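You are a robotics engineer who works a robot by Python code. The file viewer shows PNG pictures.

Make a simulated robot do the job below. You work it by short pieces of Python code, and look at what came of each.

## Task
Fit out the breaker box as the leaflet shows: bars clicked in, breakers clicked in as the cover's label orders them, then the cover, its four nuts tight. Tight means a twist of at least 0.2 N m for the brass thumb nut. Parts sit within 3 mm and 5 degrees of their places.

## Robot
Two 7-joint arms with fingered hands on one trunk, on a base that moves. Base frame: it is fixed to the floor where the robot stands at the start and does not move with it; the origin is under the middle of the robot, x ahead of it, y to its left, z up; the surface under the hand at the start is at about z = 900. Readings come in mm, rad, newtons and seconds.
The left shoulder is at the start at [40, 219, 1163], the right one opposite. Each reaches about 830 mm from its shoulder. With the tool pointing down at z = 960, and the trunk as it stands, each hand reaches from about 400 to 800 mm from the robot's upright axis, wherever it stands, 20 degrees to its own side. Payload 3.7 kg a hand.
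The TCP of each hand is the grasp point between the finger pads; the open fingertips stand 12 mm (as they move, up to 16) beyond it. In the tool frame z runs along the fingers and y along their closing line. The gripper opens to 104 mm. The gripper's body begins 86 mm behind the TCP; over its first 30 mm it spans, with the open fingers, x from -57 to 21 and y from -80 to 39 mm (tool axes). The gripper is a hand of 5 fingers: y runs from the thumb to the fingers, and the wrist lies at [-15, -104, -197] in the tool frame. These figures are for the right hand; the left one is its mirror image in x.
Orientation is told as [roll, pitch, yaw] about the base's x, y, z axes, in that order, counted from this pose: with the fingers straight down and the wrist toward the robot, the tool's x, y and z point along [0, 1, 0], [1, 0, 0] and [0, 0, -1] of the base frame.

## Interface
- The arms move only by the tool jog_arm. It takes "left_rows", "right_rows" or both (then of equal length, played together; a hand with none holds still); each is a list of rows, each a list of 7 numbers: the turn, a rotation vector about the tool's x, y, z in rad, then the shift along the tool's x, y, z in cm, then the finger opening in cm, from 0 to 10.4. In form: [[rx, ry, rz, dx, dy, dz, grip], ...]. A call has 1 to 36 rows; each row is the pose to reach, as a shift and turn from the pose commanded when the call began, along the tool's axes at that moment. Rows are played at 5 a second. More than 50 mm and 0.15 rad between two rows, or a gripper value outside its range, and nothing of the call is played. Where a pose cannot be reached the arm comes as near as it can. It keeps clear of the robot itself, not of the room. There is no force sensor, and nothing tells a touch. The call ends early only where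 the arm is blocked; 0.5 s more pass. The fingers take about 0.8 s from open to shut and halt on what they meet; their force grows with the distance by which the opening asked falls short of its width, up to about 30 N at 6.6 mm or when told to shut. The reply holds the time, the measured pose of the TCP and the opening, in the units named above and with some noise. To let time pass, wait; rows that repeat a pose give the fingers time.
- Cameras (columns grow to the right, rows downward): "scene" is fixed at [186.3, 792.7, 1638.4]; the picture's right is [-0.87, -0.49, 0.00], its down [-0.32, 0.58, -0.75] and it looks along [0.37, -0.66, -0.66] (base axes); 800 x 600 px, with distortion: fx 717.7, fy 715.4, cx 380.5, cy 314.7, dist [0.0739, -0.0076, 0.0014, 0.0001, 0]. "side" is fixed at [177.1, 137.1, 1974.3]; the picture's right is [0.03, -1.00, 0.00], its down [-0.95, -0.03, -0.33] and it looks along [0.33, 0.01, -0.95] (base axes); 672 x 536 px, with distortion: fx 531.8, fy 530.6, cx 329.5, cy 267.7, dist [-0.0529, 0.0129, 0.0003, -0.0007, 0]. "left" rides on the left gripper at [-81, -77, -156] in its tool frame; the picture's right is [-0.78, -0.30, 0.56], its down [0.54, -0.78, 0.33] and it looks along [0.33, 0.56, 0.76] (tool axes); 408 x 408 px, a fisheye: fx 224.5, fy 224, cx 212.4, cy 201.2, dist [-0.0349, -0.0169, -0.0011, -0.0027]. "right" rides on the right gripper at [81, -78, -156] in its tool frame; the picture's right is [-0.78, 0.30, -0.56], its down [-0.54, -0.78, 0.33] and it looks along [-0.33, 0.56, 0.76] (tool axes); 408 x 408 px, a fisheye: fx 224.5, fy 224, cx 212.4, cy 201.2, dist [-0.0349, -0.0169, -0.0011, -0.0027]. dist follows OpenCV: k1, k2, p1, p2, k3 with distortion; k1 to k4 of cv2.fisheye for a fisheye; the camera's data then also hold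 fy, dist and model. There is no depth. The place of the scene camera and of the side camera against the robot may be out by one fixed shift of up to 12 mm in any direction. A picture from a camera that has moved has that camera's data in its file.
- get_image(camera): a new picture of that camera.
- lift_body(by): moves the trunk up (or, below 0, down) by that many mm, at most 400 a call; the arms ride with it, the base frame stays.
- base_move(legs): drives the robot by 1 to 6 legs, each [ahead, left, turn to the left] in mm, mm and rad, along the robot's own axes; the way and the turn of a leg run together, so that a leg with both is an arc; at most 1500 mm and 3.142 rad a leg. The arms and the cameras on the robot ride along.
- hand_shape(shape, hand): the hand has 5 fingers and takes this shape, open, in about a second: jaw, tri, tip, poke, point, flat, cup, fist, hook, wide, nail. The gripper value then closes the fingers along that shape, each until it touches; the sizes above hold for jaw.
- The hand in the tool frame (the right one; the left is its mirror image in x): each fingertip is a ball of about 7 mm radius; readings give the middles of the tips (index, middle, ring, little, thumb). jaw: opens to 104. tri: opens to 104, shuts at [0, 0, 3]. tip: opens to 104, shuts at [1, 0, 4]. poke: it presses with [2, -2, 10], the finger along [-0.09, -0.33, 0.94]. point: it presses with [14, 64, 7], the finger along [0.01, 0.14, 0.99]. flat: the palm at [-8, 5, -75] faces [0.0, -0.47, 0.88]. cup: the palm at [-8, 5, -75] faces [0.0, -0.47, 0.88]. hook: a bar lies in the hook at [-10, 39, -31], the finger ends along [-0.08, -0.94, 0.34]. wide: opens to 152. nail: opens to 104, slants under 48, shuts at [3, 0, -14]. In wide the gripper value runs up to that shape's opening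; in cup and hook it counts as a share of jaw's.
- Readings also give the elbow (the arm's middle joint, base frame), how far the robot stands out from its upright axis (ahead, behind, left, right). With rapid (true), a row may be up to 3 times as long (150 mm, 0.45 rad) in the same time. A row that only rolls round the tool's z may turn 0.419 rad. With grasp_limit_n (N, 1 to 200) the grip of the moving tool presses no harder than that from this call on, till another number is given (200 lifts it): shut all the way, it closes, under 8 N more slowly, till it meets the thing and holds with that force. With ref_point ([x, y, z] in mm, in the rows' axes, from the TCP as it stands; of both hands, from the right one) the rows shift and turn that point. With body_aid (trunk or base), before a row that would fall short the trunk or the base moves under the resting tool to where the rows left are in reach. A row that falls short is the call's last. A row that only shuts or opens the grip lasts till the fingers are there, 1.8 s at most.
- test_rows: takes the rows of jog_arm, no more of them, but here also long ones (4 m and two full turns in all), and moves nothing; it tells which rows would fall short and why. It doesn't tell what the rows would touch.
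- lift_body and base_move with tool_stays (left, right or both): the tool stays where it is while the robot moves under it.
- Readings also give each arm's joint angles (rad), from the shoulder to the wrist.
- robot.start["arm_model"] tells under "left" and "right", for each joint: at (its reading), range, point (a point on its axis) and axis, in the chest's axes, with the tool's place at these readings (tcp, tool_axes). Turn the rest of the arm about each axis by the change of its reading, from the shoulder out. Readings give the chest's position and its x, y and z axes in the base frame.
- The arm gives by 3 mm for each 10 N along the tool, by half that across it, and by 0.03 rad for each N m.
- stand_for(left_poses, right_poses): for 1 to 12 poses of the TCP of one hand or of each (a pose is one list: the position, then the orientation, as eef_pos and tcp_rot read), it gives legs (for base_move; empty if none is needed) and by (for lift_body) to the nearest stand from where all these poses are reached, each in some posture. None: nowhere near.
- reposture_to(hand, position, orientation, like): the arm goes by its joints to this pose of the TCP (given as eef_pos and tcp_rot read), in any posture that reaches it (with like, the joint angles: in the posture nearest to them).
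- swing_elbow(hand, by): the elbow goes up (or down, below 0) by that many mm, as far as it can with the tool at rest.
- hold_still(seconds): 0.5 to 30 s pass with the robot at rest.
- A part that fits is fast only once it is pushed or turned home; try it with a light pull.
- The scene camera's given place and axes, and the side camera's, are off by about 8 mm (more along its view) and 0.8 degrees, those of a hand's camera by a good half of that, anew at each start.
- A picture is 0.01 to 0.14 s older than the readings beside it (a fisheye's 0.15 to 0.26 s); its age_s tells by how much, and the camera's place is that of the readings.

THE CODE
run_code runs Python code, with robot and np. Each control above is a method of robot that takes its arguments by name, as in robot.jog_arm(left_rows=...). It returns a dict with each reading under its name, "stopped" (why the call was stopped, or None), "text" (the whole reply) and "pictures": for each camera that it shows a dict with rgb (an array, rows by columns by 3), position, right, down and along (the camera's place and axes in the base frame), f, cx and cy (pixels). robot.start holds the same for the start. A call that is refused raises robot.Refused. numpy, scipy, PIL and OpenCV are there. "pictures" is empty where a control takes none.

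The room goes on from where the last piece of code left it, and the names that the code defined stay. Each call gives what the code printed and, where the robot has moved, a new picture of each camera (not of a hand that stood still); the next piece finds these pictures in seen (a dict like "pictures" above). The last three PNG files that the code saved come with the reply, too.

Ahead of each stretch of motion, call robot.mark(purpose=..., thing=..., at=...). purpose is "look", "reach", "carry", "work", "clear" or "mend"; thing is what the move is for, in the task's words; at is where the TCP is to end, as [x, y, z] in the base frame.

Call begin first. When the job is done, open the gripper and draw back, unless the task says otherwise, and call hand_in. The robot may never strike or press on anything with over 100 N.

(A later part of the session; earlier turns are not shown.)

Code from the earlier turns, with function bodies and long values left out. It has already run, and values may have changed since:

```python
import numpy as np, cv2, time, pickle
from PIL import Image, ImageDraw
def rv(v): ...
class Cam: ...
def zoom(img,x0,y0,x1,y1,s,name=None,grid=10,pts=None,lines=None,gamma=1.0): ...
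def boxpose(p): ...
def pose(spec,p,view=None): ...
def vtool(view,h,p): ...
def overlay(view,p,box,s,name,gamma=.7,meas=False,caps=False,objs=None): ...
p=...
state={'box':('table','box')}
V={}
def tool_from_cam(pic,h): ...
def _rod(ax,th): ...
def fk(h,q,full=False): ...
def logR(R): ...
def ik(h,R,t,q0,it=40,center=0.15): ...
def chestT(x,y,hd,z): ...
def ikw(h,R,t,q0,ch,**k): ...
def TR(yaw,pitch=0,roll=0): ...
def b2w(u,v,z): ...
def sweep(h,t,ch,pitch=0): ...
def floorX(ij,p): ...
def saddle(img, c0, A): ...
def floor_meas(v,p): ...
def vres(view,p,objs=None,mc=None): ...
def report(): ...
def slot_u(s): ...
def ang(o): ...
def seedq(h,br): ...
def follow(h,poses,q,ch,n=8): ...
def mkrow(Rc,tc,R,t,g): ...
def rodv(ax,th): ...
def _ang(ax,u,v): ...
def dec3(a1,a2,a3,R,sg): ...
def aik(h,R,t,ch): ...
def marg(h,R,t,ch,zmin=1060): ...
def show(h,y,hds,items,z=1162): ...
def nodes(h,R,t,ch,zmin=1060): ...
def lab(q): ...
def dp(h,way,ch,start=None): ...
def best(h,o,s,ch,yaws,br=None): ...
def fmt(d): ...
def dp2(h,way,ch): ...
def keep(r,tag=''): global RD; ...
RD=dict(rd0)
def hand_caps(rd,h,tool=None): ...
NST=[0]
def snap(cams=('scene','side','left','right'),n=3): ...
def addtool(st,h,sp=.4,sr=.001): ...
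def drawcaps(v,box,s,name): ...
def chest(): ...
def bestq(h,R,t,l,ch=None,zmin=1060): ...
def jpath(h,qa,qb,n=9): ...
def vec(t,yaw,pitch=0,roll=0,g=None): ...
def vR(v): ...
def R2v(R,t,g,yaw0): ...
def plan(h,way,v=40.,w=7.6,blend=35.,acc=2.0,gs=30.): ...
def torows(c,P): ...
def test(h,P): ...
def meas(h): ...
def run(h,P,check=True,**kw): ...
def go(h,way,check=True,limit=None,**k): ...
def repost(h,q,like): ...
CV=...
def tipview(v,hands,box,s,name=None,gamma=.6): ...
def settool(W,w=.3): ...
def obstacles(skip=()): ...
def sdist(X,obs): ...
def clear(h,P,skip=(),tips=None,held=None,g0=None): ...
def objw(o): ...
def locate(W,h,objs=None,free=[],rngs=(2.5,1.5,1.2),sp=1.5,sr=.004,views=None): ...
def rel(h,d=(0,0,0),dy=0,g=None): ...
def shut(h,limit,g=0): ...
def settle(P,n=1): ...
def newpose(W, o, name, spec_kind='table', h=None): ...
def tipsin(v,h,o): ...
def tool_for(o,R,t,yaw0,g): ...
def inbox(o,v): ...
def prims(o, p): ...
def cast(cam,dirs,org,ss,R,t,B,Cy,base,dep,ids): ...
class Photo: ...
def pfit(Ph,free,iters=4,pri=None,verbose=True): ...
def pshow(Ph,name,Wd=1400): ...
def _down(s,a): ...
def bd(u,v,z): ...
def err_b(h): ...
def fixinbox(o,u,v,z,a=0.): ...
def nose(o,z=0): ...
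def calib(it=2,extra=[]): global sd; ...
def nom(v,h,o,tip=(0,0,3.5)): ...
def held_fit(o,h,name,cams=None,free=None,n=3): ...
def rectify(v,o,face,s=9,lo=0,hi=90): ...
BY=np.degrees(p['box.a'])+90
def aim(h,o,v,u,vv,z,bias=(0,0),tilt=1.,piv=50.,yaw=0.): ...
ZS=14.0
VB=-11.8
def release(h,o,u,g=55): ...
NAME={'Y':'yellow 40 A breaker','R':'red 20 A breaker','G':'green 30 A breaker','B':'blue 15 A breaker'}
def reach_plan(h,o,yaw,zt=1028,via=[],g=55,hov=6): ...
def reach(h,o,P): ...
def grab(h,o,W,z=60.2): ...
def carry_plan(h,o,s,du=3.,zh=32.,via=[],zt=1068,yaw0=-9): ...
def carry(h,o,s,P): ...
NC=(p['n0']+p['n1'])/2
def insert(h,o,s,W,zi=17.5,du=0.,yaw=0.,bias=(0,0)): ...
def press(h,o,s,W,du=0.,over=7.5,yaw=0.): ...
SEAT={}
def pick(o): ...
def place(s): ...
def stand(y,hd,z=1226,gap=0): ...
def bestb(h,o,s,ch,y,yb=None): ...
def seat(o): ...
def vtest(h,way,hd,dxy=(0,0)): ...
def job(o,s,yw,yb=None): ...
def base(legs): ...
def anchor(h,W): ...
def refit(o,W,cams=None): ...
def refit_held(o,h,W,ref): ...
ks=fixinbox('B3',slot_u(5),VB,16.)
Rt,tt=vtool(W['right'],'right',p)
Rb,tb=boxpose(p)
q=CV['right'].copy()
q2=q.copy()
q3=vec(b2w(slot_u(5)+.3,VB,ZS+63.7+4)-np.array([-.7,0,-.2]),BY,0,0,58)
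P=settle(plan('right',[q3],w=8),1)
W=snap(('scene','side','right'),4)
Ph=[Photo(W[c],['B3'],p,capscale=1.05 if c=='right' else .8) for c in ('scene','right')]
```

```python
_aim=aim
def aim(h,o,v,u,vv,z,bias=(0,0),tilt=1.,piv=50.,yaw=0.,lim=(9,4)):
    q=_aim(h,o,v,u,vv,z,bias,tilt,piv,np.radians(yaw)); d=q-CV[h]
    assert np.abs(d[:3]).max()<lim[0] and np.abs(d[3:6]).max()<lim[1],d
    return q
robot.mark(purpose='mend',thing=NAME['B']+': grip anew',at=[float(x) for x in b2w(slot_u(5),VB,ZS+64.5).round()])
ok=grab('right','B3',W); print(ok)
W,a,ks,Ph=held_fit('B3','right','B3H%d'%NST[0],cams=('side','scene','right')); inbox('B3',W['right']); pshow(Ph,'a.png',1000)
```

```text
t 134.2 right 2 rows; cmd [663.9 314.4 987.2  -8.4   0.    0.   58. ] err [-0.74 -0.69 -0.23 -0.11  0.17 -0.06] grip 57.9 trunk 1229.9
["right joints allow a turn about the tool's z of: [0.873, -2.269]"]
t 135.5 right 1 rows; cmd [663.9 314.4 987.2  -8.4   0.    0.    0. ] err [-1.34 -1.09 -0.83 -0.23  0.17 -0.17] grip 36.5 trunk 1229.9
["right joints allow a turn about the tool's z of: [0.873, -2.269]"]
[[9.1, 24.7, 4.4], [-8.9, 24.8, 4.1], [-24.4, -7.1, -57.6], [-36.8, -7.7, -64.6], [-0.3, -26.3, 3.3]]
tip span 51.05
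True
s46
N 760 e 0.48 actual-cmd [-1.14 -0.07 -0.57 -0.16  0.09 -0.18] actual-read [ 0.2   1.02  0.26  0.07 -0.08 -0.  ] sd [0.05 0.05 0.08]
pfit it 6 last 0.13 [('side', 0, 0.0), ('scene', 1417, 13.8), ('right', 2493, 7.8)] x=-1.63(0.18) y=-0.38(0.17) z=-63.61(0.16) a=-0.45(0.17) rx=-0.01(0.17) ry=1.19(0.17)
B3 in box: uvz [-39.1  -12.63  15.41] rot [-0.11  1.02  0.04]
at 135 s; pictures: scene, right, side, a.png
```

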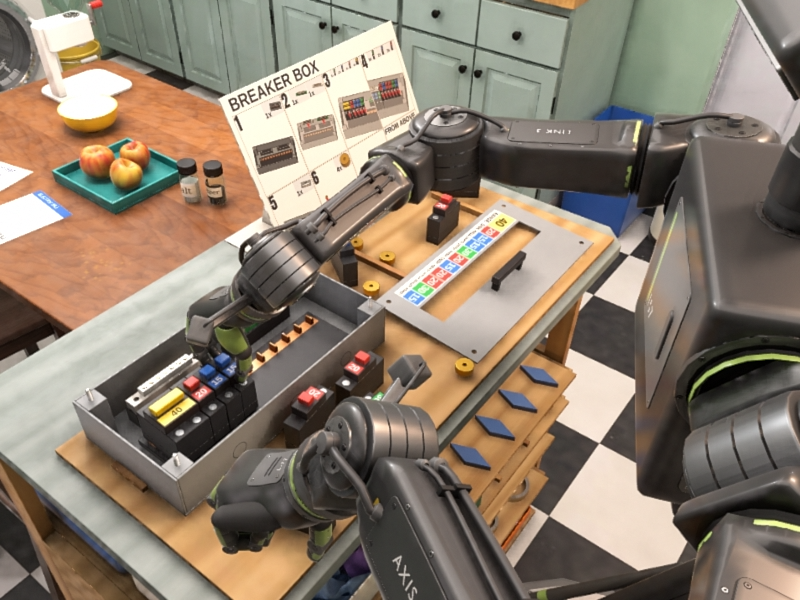

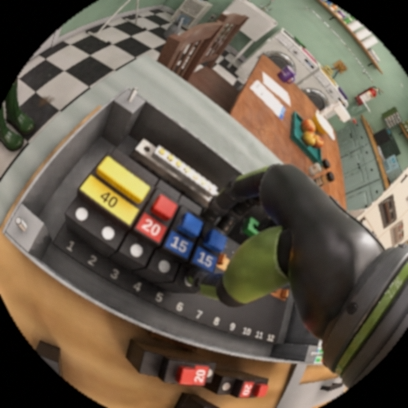

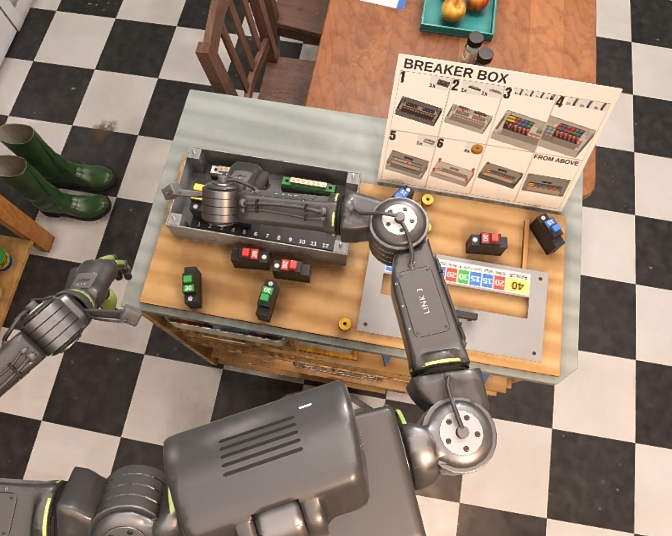

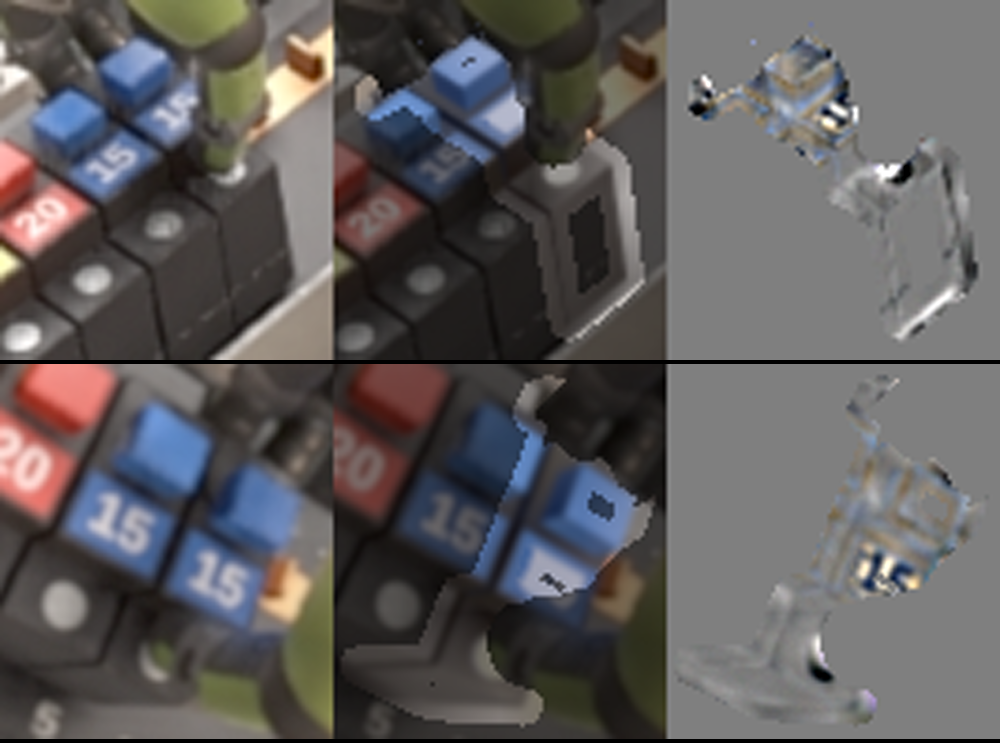

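```python
def press(h,o,s,W,du=0.,over=7.5,yaw=0.,rev=False):
    robot.mark(purpose='work',thing=NAME[o[0]]+': press home',at=[float(x) for x in b2w(slot_u(s),VB,ZS+63.5).round()])
    x,e=inbox(o,W[h]); z=x[2]
    q1=aim(h,o,W[h],slot_u(s)+du,VB,z-min(1,z-14.5),bias=(e[0],e[1]),tilt=0,piv=55,yaw=yaw,lim=(3,2)); q2=q1.copy(); q2[2]=CV[h][2]-(z-ZS+over); print('corr',(q1-CV[h]).round(2))
    run(h,settle(plan(h,[q1,q2],v=4.5,w=1.5,blend=.5),1),check=False); e=err_b(h); print('pressed',e)
    W1=snap((h,),2); settool(W1); a=locate(W1,h,objs=[k for k in state if k!=o]); zs=a[2]
    print('hand height over board %.2f, push %.1f N'%(zs-p['z0'],(zs-CV[h][2])/.3))
    if not 75.8<zs-p['z0']<78.6: print('NOT AT SEAT?'); return W1,False
    q=CV[h].copy(); q[2]=zs+2.6
    run(h,settle(plan(h,[q],v=7),2),check=False)
    W,a,ks,Ph=held_fit(o,h,o+'H%d'%NST[0],cams=('side','scene',h)); x,e=inbox(o,W[h]); print('rise %.2f pull %.1f N'%(a[2]-zs,(CV[h][2]-a[2])/.3))
    c=x+rv(np.radians([e[0],e[1],0]))@[0,0,55]-[0,0,55]; print('top at',c.round(2),'slot',slot_u(s))
    SEAT[o]=(c,e); return W,(a[2]-zs<1.3 and x[2]<15.3)
W,ok=press('right','B3',5,W); print(ok)
```

```text
B3 in box: uvz [-39.1  -12.63  15.41] rot [-0.11  1.02  0.04]
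corr [ 0.71 -0.14 -0.9  -0.04  0.    0.    0.  ]
t 136.8 right 6 rows; cmd [664.7 314.2 978.3  -8.5   0.    0.    0. ] err [-0.56 -0.05  5.67 -0.13 -0.17  0.11] grip 32.0 trunk 1229.6
["right joints allow a turn about the tool's z of: [0.873, -2.269]"]
pressed [ 0.13 -0.54  5.67]
s47
N 767 e 0.49 actual-cmd [-1.5   0.79  6.81 -0.12 -0.04  0.06] actual-read [-0.95  0.83  1.14  0.01  0.13 -0.05] sd [0.05 0.05 0.08]
hand height over board 77.49, push 22.7 N
t 138.1 right 6 rows; cmd [664.7 314.2 987.7  -8.5   0.    0.    0. ] err [-1.26 -0.55 -2.54 -0.07  0.17 -0.29] grip 31.2 trunk 1230.8
["right joints allow a turn about the tool's z of: [0.873, -2.269]"]
s48
N 786 e 0.46 actual-cmd [-1.34  0.19 -1.97 -0.12  0.3  -0.2 ] actual-read [-0.09  0.74  0.57 -0.05  0.13  0.09] sd [0.04 0.05 0.07]
pfit it 5 last 0.04 [('side', 0, 0.0), ('scene', 1381, 14.1), ('right', 2357, 6.4)] x=-1.46(0.19) y=-0.50(0.21) z=-63.78(0.23) a=0.28(0.20) rx=0.13(0.18) ry=1.23(0.16)
B3 in box: uvz [-39.09 -12.49  14.34] rot [-0.17  1.04  0.76]
rise 0.63 pull 6.6 N
top at [-38.1  -12.33  14.33] slot -38.099999999999994
True
at 138 s; pictures: scene, right, side
```

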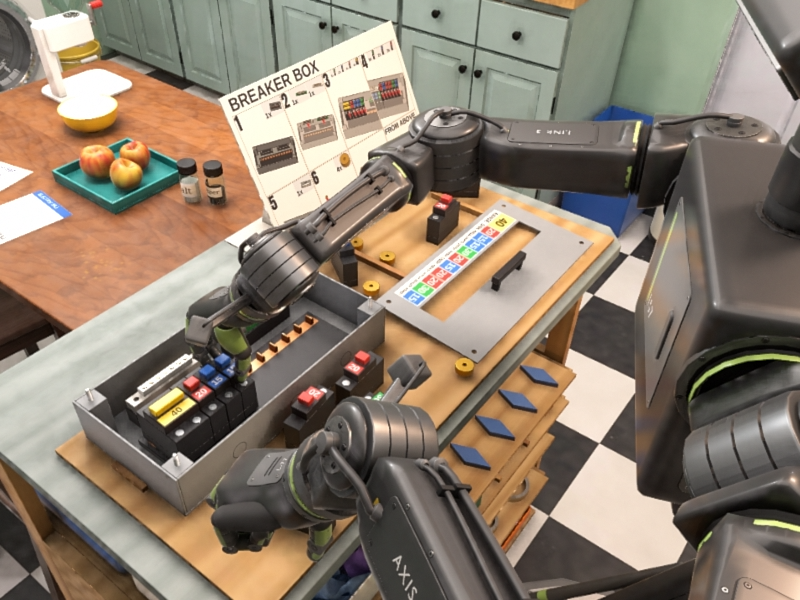

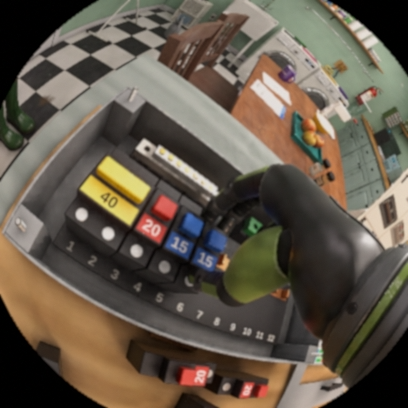

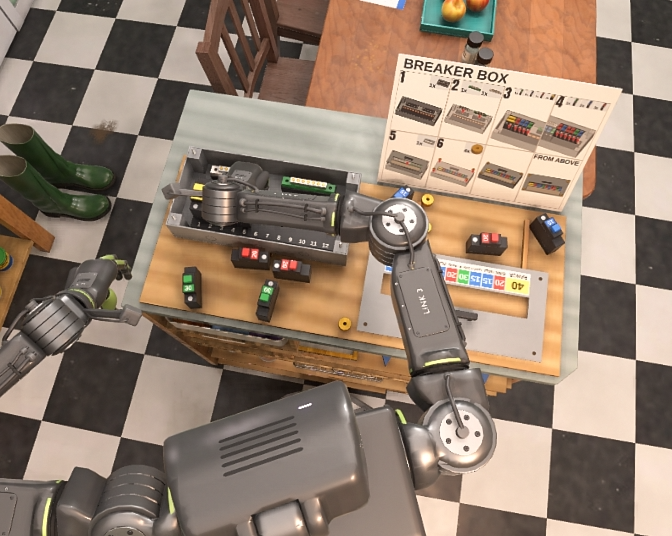

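```python
st_b=state['B3']; cvb=CV['right'].copy()
CV['right']=rel('right',(0,0,-1),g=55); fixinbox('B3',slot_u(5),VB,ZS)
P=reach_plan('right','B1',ang('B1'),hov=6); clear('right',P); print(test('right',P)); print(len(P),P[[0,3,6,10,-3,-1]].round(1))
CV['right']=cvb; state['B3']=st_b
P=reach_plan('left','G1',ang('G1')); clear('left',P); print(test('left',P)); print(len(P),P.round(1))
```

```text
clear(23 rows): idx3-B1 7.7@21, mid3-B1 8.5@21, thumb3-B1 8.9@21, idx3-B3 10.2@0, thumb3-B3 11.6@0, mid3-B3 12.2@0
every row is in reach
23 [[ 664.7  314.2  998.2   -7.6    0.     0.    55. ]
 [ 666.6  273.8 1027.5   12.5    0.     0.    55. ]
 [ 669.2  221.  1026.8   36.     0.     0.    55. ]
 [ 672.6  150.6 1026.    67.3    0.     0.    55. ]
 [ 680.2   -7.4  984.3  137.5    0.     0.    55. ]
 [ 680.2   -7.4  976.6  137.5    0.     0.    55. ]]
clear(7 rows): thumb3-G1 6.8@5, mid3-G1 6.9@5, idx3-G1 7.3@5
every row is in reach
7 [[ 437.8  502.4 1055.8    4.     0.2    0.1   55. ]
 [ 452.   475.9 1045.8    4.8    0.2    0.    55. ]
 [ 469.7  442.8 1033.4    5.8    0.1    0.    55. ]
 [ 482.7  418.4 1008.5    6.5    0.     0.    55. ]
 [ 483.1  417.7  984.8    6.5    0.     0.    55. ]
 [ 483.1  417.7  976.9    6.5    0.     0.    55. ]
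 [ 483.1  417.7  976.9    6.5    0.     0.    55. ]]
at 138 s; pictures: scene, side
```

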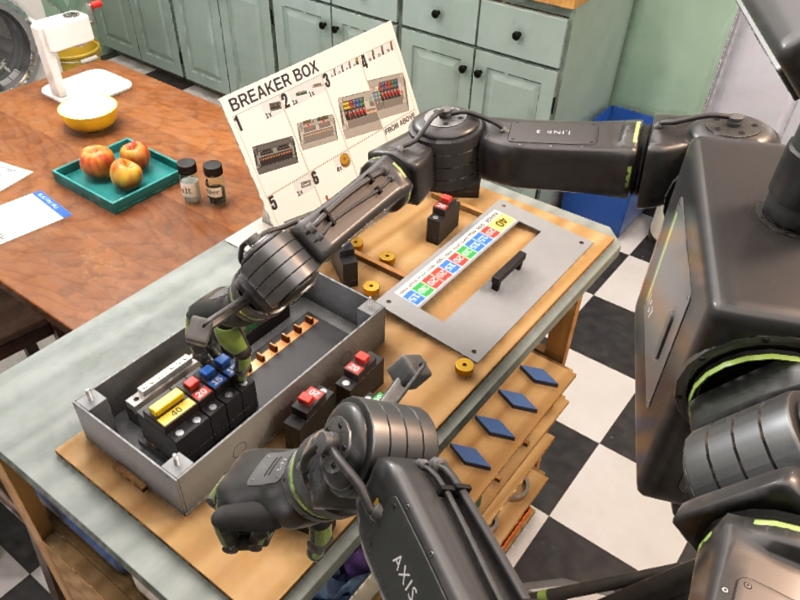

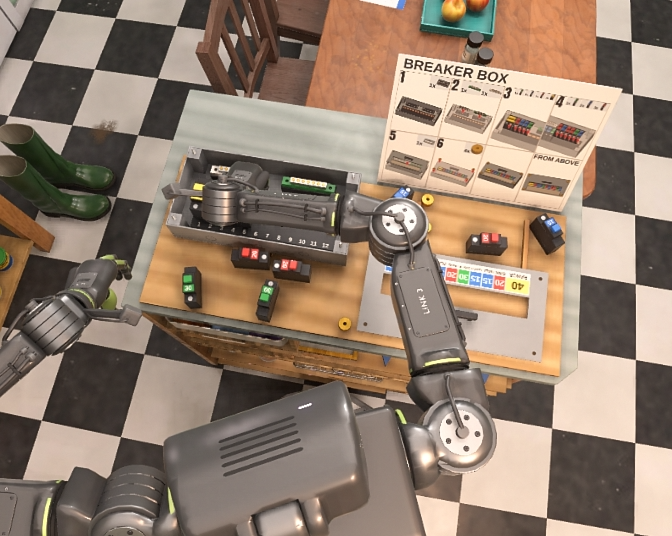

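```python
release('right','B3',slot_u(5)); seat('B3')
P=reach_plan('right','B1',ang('B1'),hov=10); WR=reach('right','B1',P)
refit('B3',WR,('scene','side'))
overlay(WR['right'],p,(100,100,340,340),4,'a.png')
overlay(WR['scene'],p,(130,330,290,470),6,'b.png')
```

```text
t 139.4 right 1 rows; cmd [664.7 314.2 986.7  -8.5   0.    0.   55. ] err [-0.46  1.05  0.16 -0.07  0.06 -0.17] grip 55.1 trunk 1230.9
["right joints allow a turn about the tool's z of: [0.873, -2.269]"]
t 145.1 right 23 rows; cmd [680.2  -7.4 980.6 137.5   0.    0.   55. ] err [-0.44  0.25 -0.55 -0.07  0.23 -0.11] grip 55.0 trunk 1232.5
["right joints allow a turn about the tool's z of: [4.712, -1.047]"]
[[9.2, 35.0, 3.9], [-8.8, 35.2, 4.2], [-24.9, -6.2, -55.3], [-36.3, -8.1, -61.6], [0.1, -35.8, 3.1]] [1.391, 0.668, -1.36, 0.803, 1.986, -1.815, -1.967] [482.2, -156.2, 1189.7]
s49
N 571 e 0.53 actual-cmd [ 1.47 -1.77  0.72  0.03  0.26  0.01] actual-read [ 1.91 -2.02  1.26  0.1   0.03  0.12] sd [0.06 0.11 0.16]
nominal (array([-1.13, -1.21, 70.22]), np.float64(0.027969383518027514))
pfit it 2 last 0.03 [('scene', 1850, 12.1), ('side', 1105, 10.1)] x=-38.25(0.09) y=-12.10(0.10) z=14.11(0.07) a=0.45(0.09) rx=0.17(0.10) ry=0.46(0.10)
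at 145 s; pictures: scene, right, side, a.png, b.png
```

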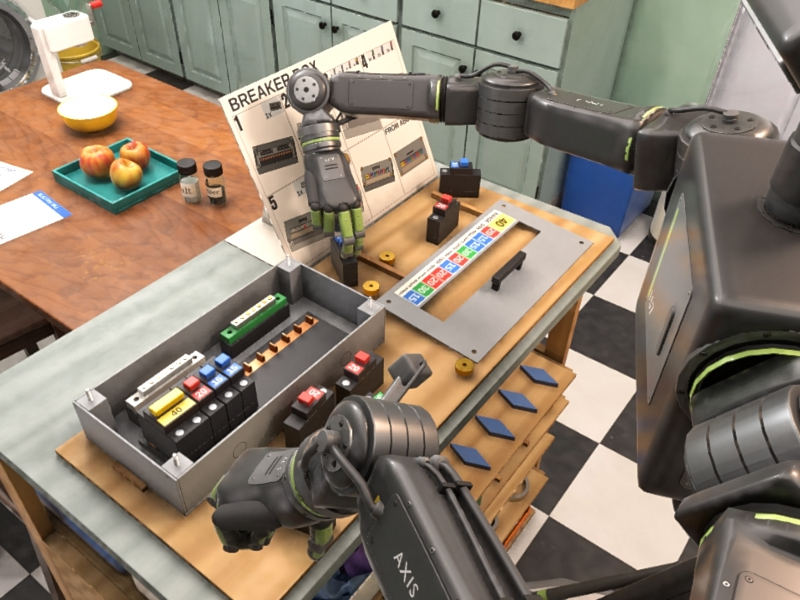

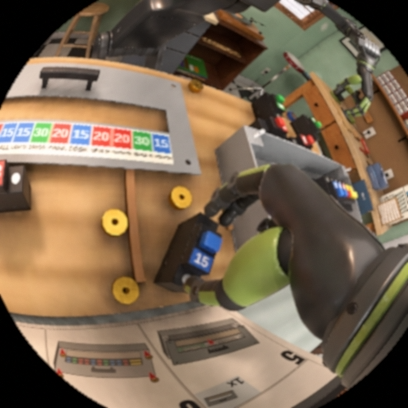

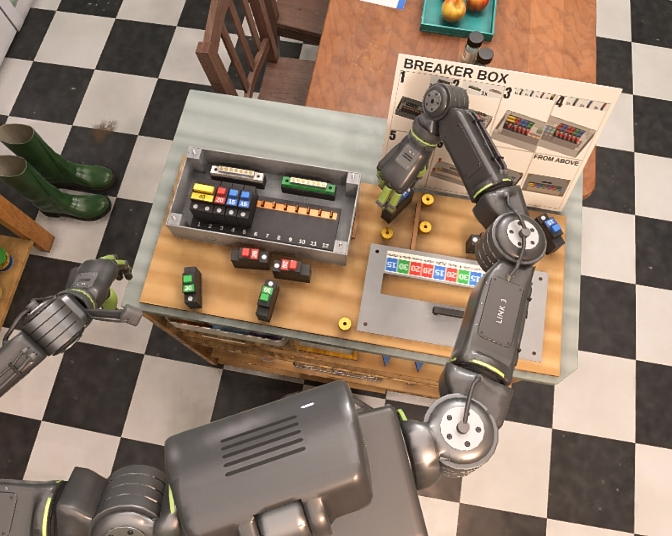

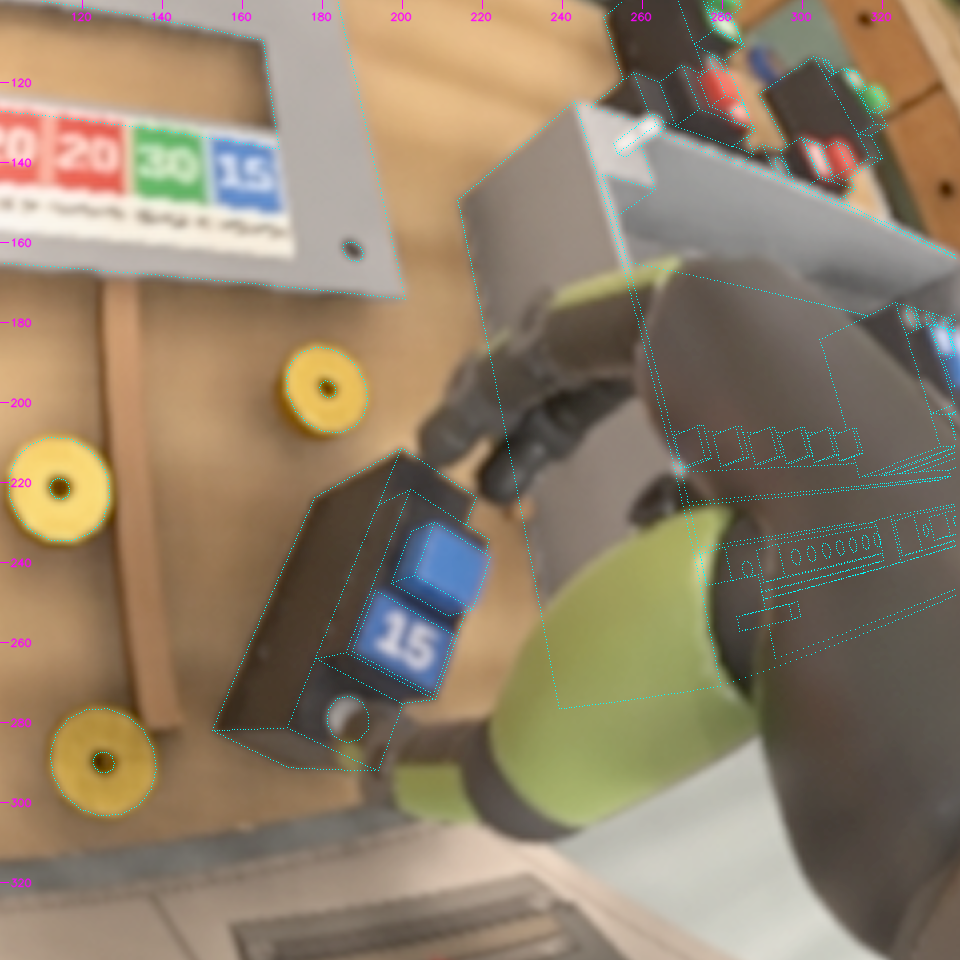

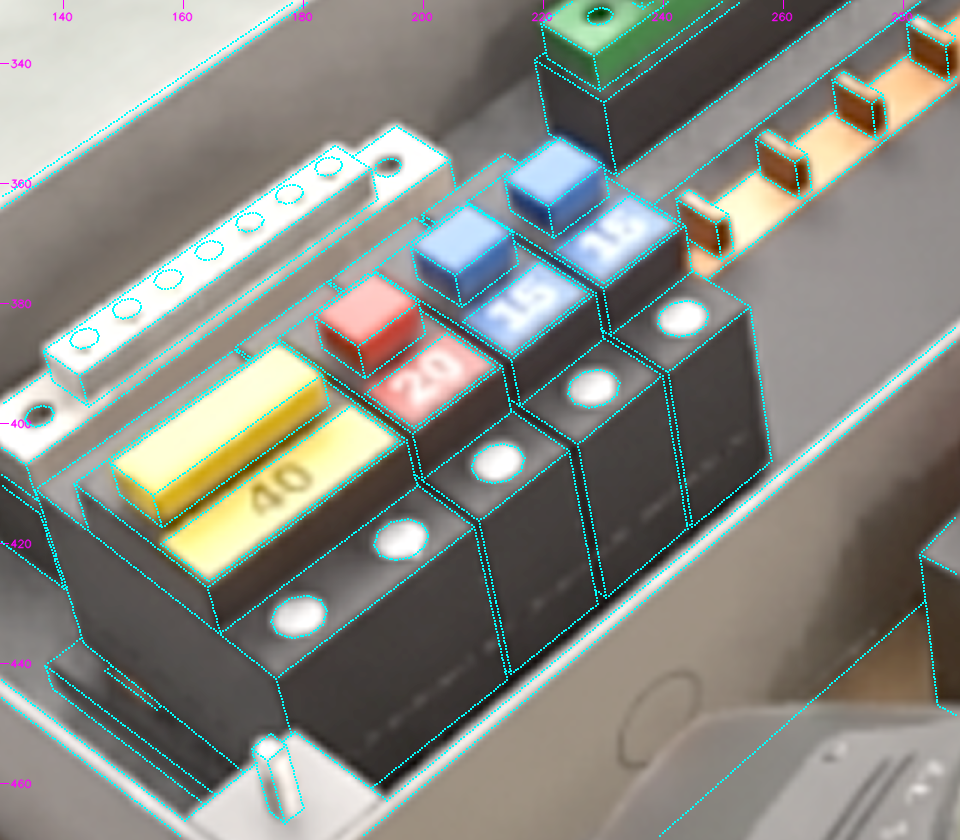

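```python
P=reach_plan('left','G1',ang('G1')); W=reach('left','G1',P)
x,dy,Rb=nom(W['left'],'left','G1'); assert np.abs(x[:2]).max()<4 and abs(dy)<3
ok=grab('left','G1',W); print(ok)
P=carry_plan('left','G1',6,du=3.2); clear('left',P,held='G1'); print(test('left',P)); print(P[[0,3,6,-3,-1]].round(1))
overlay(W['left'],p,(70,100,310,340),4,'a.png')
```

```text
t 146.7 left 7 rows; cmd [483.1 417.7 976.9   6.5   0.    0.   55. ] err [ 0.29  0.45  1.35  0.1   0.17 -0.17] grip 55.9 trunk 1231.3
["left joints allow a turn about the tool's z of: [0.698, -1.745]"]
[[-9.2, 35.5, 4.2], [8.7, 35.2, 4.6], [24.6, -7.3, -55.7], [35.3, -7.8, -61.8], [0.6, -35.8, 2.8]] [1.854, 0.853, -2.114, 2.253, 0.808, -1.07, 1.536] [232.4, 657.6, 1284.0]
s50
N 665 e 0.52 actual-cmd [ 0.57  0.03  1.79 -0.07  0.13 -0.23] actual-read [ 0.28 -0.42  0.44 -0.17 -0.04 -0.06] sd [0.08 0.08 0.13]
nominal (array([ 0.04,  0.77, 67.59]), np.float64(-0.06897553039569264))
t 147.6 left 3 rows; cmd [482.5 417.7 969.6   6.6   0.    0.   55. ] err [ 0.55  0.17  0.65  0.03  0.06 -0.17] grip 55.9 trunk 1231.3
["left joints allow a turn about the tool's z of: [0.698, -1.745]"]
t 148.5 left 1 rows; cmd [482.5 417.7 969.6   6.6   0.    0.    0. ] err [ 0.55  0.47  1.05 -0.02 -0.17 -0.34] grip 36.4 trunk 1231.3
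["left joints allow a turn about the tool's z of: [0.698, -1.745]"]
[[-8.8, 26.0, 4.8], [9.0, 25.9, 4.0], [24.6, -7.3, -55.7], [35.3, -7.8, -61.8], [-0.1, -28.0, 3.8]]
tip span 53.95
True
clear(15 rows): HELD-B3 4.3@13, HELD-board 7.7@0, mid3-B3 9.8@13, HELD-box 10.4@13, thumb3-B3 14.7@13
every row is in reach
[[ 482.5  417.7  979.     6.4    0.     0.     0. ]
 [ 488.5  413.2 1065.2    4.2    0.     0.     0. ]
 [ 563.7  356.5 1070.8   -1.7    0.     0.     0. ]
 [ 658.9  286.3 1009.7   -9.1    0.     0.     0. ]
 [ 658.9  286.4 1003.3   -9.1    0.     0.     0. ]]
at 148 s; pictures: scene, left, side, a.png
```

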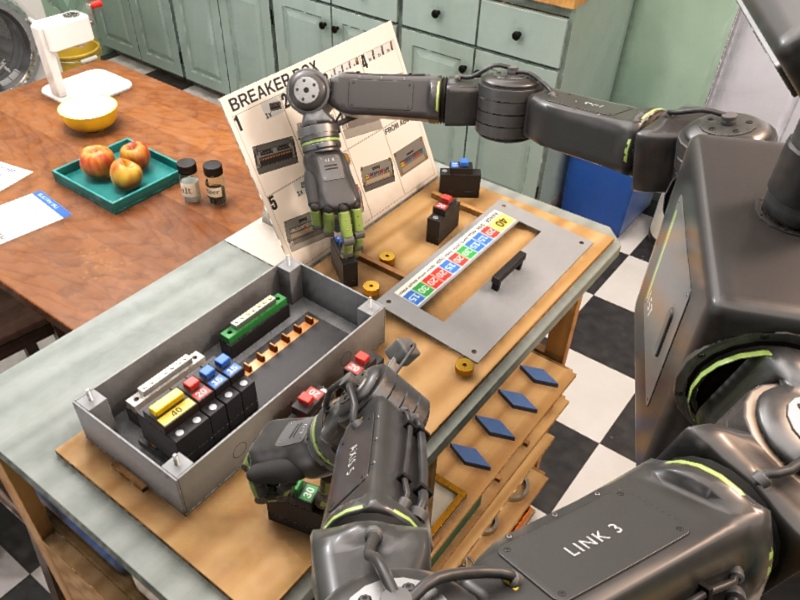

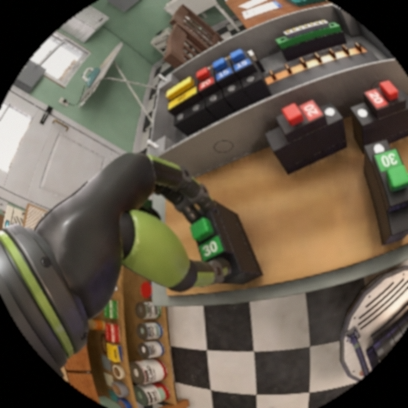

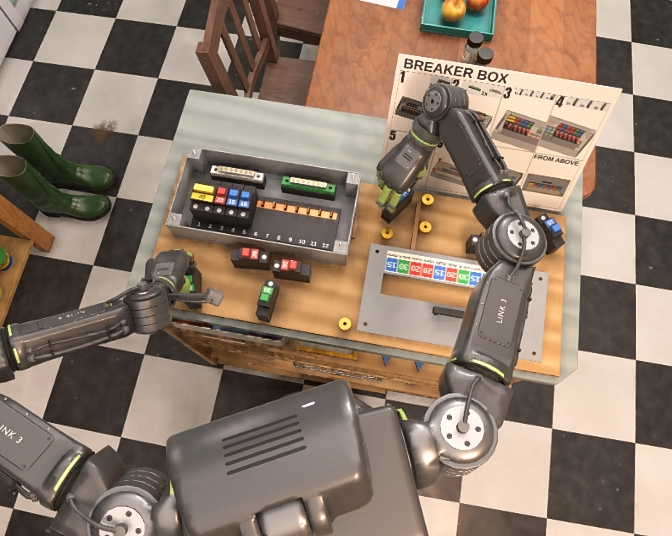

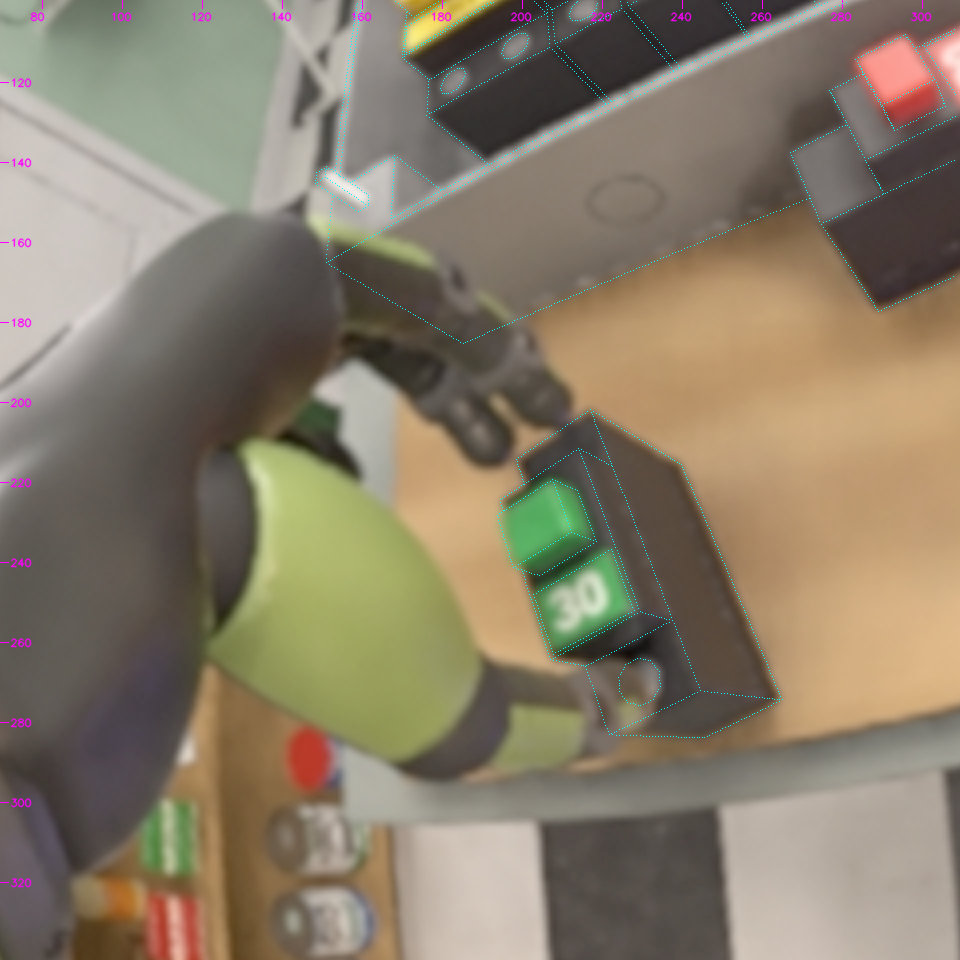

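```python
W=carry('left','G1',6,P); print(slot_u(6))
```

```text
t 152.5 left 15 rows; cmd [ 658.9  286.4 1003.3   -9.1    0.     0.     0. ] err [-0.39  0.88  0.85 -0.04  0.   -0.11] grip 31.0 trunk 1232.4
["left joints allow a turn about the tool's z of: [1.571, -1.745]"]
[[-8.7, 25.2, 4.4], [7.6, 25.2, 3.4], [24.6, -4.4, -66.3], [36.6, -6.2, -70.7], [0.3, -25.6, 2.9]] [1.78, 0.281, -1.97, 1.497, 1.229, -0.827, 1.04] [361.9, 525.2, 1293.3]
s51
N 688 e 0.51 actual-cmd [ 0.02  1.52 -0.25 -0.04  0.08 -0.16] actual-read [ 0.41  0.64 -1.1  -0.01  0.08 -0.04] sd [0.07 0.07 0.09]
pfit it 6 last 0.05 [('scene', 480, 8.2), ('side', 309, 10.6), ('left', 3213, 5.5)] x=0.41(0.12) y=-0.97(0.14) z=-62.65(0.13) a=0.00(0.16) rx=-0.12(0.14) ry=0.80(0.12)
G1 in box: uvz [-10.42 -12.88  32.81] rot [-0.21  0.65 -0.04]
-12.7
at 153 s; pictures: scene, left, side, a.png
```

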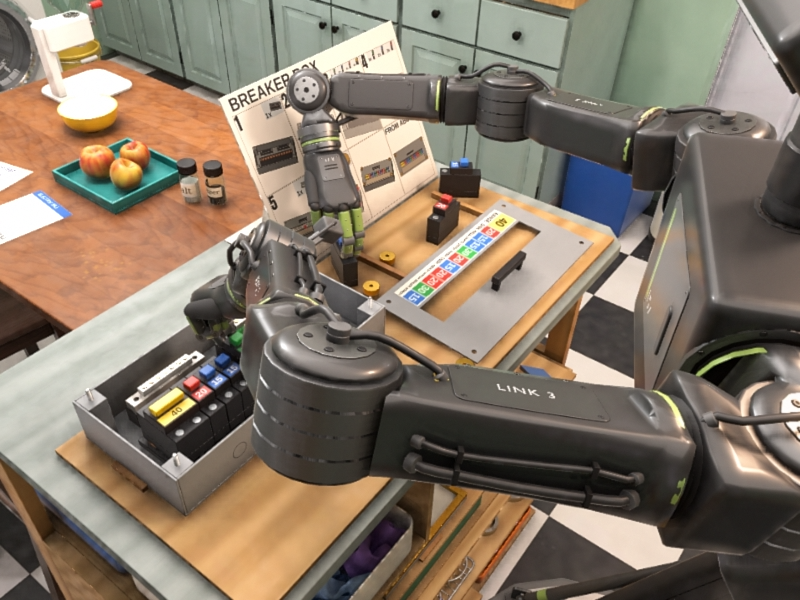

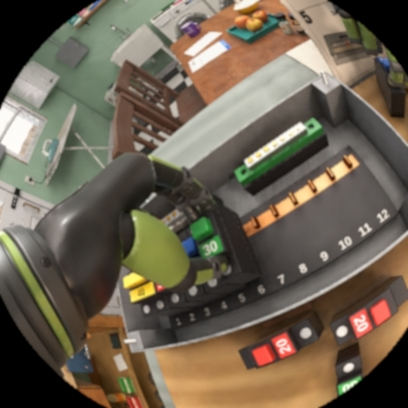

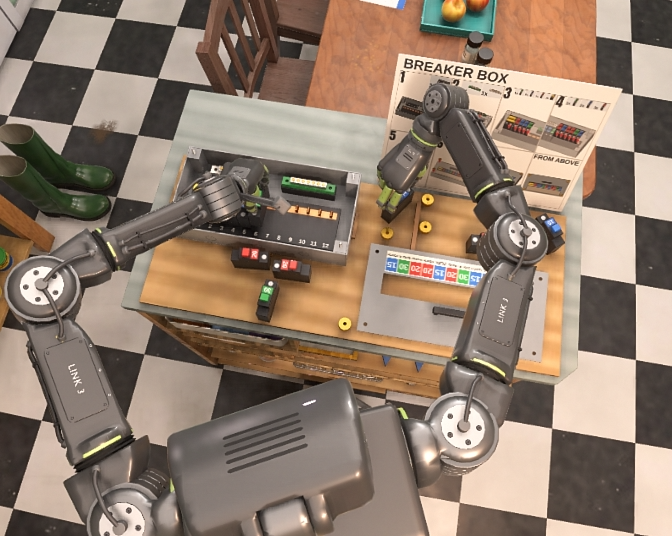

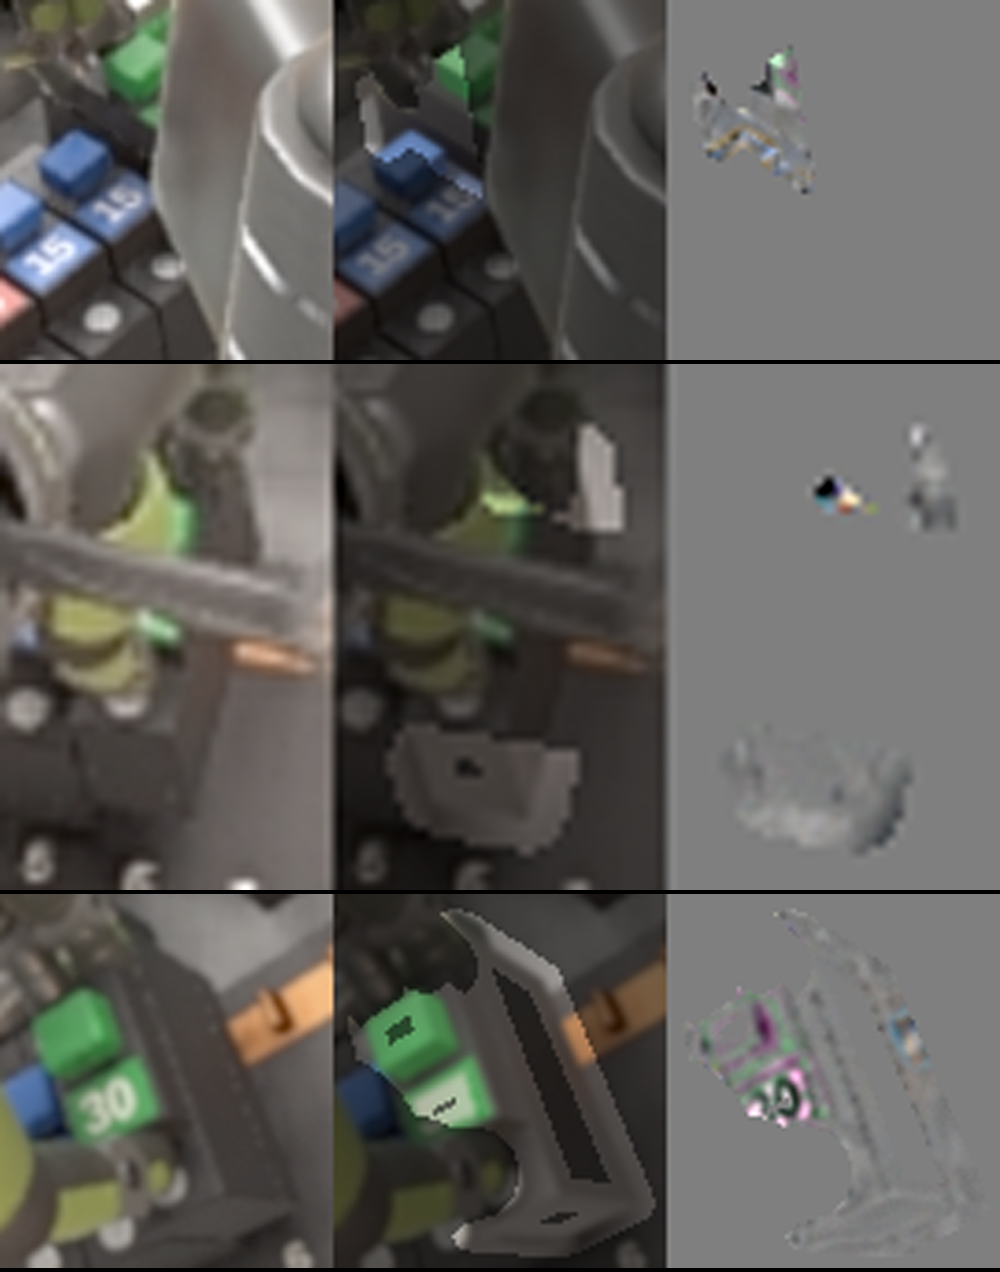

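```python
W=insert('left','G1',6,W,du=0.1)
```

```text
corr [ 1.3   2.72 -4.3   0.04 -0.2  -0.65  0.  ]
t 154.1 left 7 rows; cmd [660.2 289.1 988.   -9.   -0.2  -0.6   0. ] err [ 1.61  0.56 -0.05 -0.08  0.15  0.19] grip 31.1 trunk 1232.4
["left joints allow a turn about the tool's z of: [1.571, -1.745]"]
[-0.81  1.5  -0.05]
s52
N 750 e 0.50 actual-cmd [ 0.55  1.08  0.74 -0.08  0.19  0.14] actual-read [-1.06  0.52  0.79 -0.01  0.05 -0.05] sd [0.05 0.06 0.08]
pfit it 6 last 0.23 [('side', 317, 12.3), ('scene', 308, 10.1), ('left', 3176, 5.7)] x=1.26(0.09) y=-1.26(0.14) z=-62.79(0.10) a=1.64(0.14) rx=-0.19(0.16) ry=0.50(0.11)
G1 in box: uvz [-11.73 -11.62  18.37] rot [-0.19 -0.01  1.6 ]
at 154 s; pictures: scene, left, side
```

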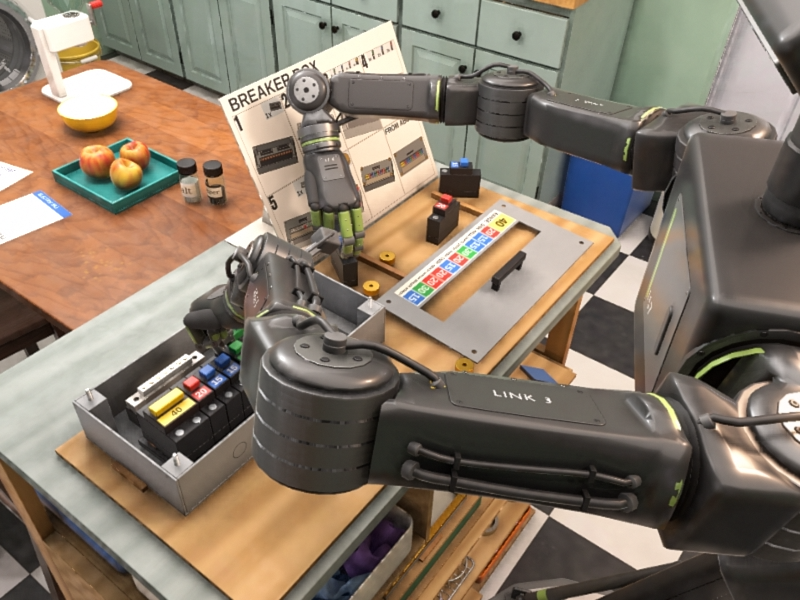

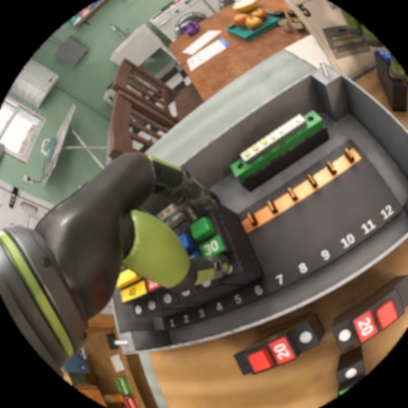

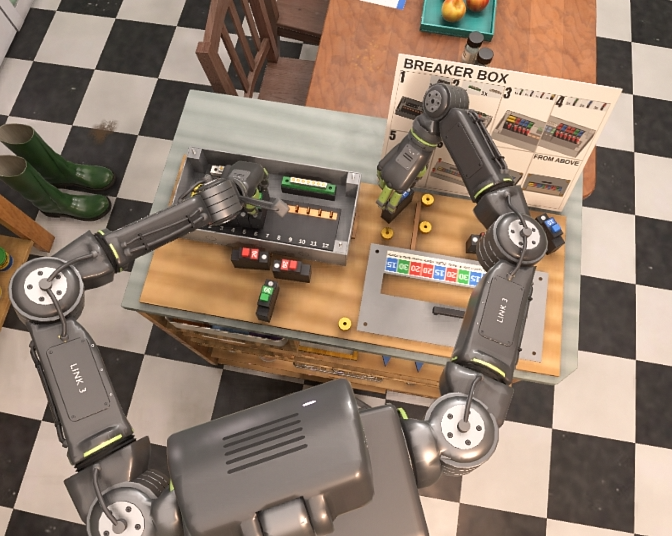

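```python
print(RD['left_fingertips'])
Ph=[Photo(W[c],['G1'],p,capscale=1.05 if c=='left' else .9) for c in W]; n=state['G1'][1]; ks=[n+'.'+k for k in('x','y','z','a','rx','ry')]
pfit(Ph,ks,8); inbox('G1',W['left']); pshow(Ph[2:],'a.png',1300)
a=V['s51left']['rgb'].astype(float); b=W['left']['rgb'].astype(float)
im=np.hstack([zoom(V['s51left']['rgb'],170,180,280,300,6,gamma=.5),zoom(W['left']['rgb'],170,180,280,300,6,gamma=.5)]); Image.fromarray(im).save('b.png')
```

```text
[[-8.7, 25.2, 4.4], [7.6, 25.2, 3.4], [24.6, -4.4, -66.3], [36.6, -6.2, -70.7], [-1.8, -26.0, 3.5]]
pfit it 7 last 0.08 [('side', 315, 11.4), ('scene', 305, 9.9), ('left', 3177, 5.8)] x=1.37(0.10) y=-1.41(0.13) z=-62.64(0.09) a=1.66(0.14) rx=-0.27(0.13) ry=0.43(0.11)
G1 in box: uvz [-11.61 -11.77  18.52] rot [-0.27 -0.08  1.62]
at 154 s; pictures: a.png, b.png
```

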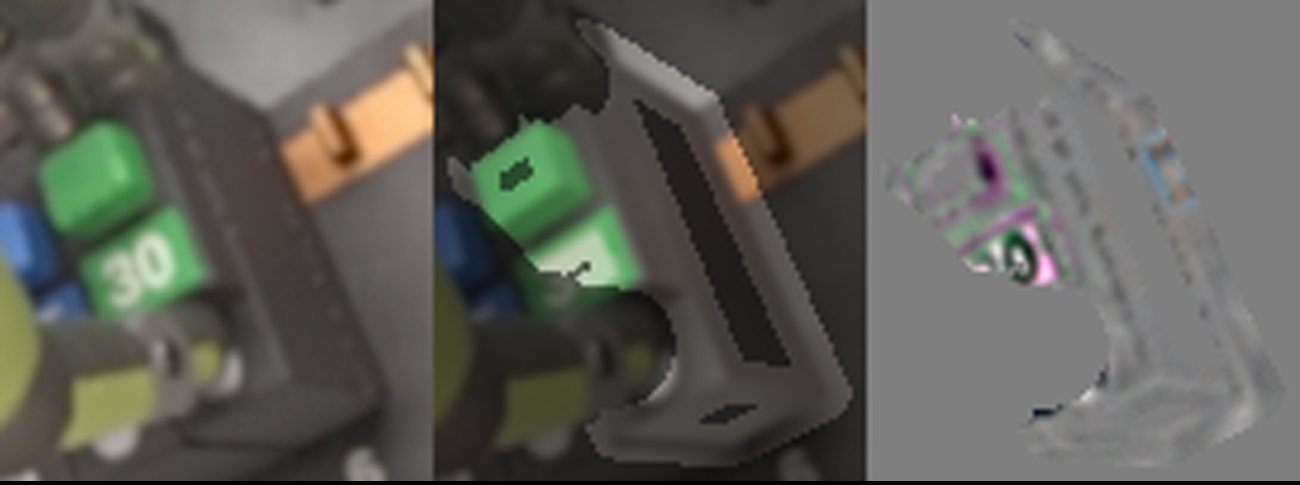

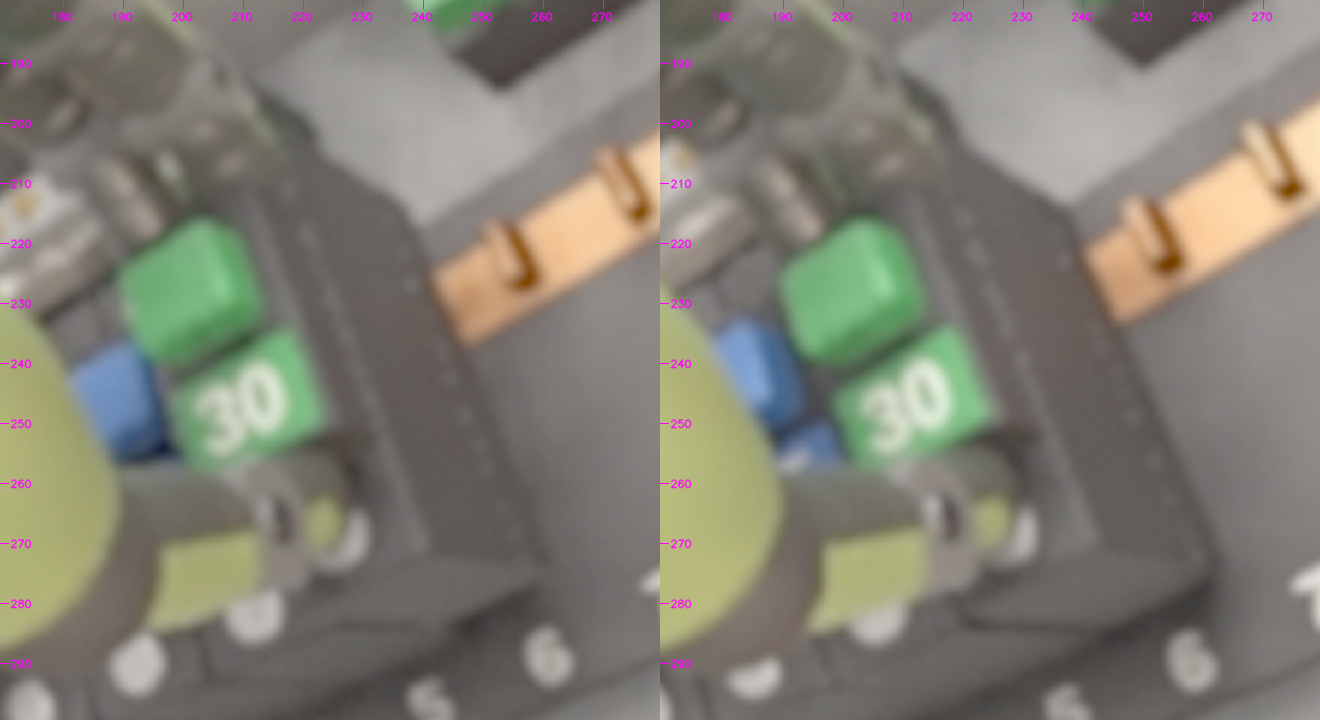

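```python
W,ok=press('left','G1',6,W); print(ok,RD['left_fingertips'])
```

```text
G1 in box: uvz [-11.61 -11.77  18.52] rot [-0.27 -0.08  1.62]
corr [-0.11  1.01 -1.   -1.62  0.    0.    0.  ]
t 155.6 left 7 rows; cmd [660.1 290.1 976.  -10.7  -0.2  -0.6   0. ] err [-1.08 -0.15  8.37  0.11  0.03 -0.16] grip 31.2 trunk 1232.3
["left joints allow a turn about the tool's z of: [1.396, -1.745]"]
pressed [ 0.32 -1.05  8.37]
s53
N 843 e 0.51 actual-cmd [ 0.29  0.75  8.31  0.16  0.1  -0.19] actual-read [ 1.37  0.89 -0.06  0.05  0.07 -0.03] sd [0.04 0.06 0.08]
hand height over board 76.70, push 27.7 N
t 156.9 left 6 rows; cmd [660.1 290.1 986.9 -10.7  -0.2  -0.6   0. ] err [ 0.72 -0.05 -1.14  0.22  0.32  0.07] grip 30.4 trunk 1231.5
["left joints allow a turn about the tool's z of: [1.396, -1.745]"]
s54
N 767 e 0.50 actual-cmd [ 0.43  0.88 -1.87  0.28  0.41  0.  ] actual-read [-0.28  0.93 -0.73  0.06  0.09 -0.07] sd [0.04 0.06 0.08]
pfit it 3 last 0.04 [('side', 318, 11.3), ('scene', 189, 10.9), ('left', 3113, 5.2)] x=1.16(0.09) y=-1.43(0.16) z=-62.79(0.11) a=1.55(0.12) rx=0.11(0.16) ry=0.75(0.10)
G1 in box: uvz [-12.49 -12.41  14.66] rot [-0.12  0.11  0.25]
rise 0.73 pull 6.2 N
top at [-12.39 -12.3   14.66] slot -12.7
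True [[-9.6, 23.4, 4.0], [8.1, 23.7, 3.6], [24.6, -4.4, -66.3], [36.6, -6.2, -70.7], [-1.5, -26.2, 2.7]]
at 157 s; pictures: scene, left, side
```

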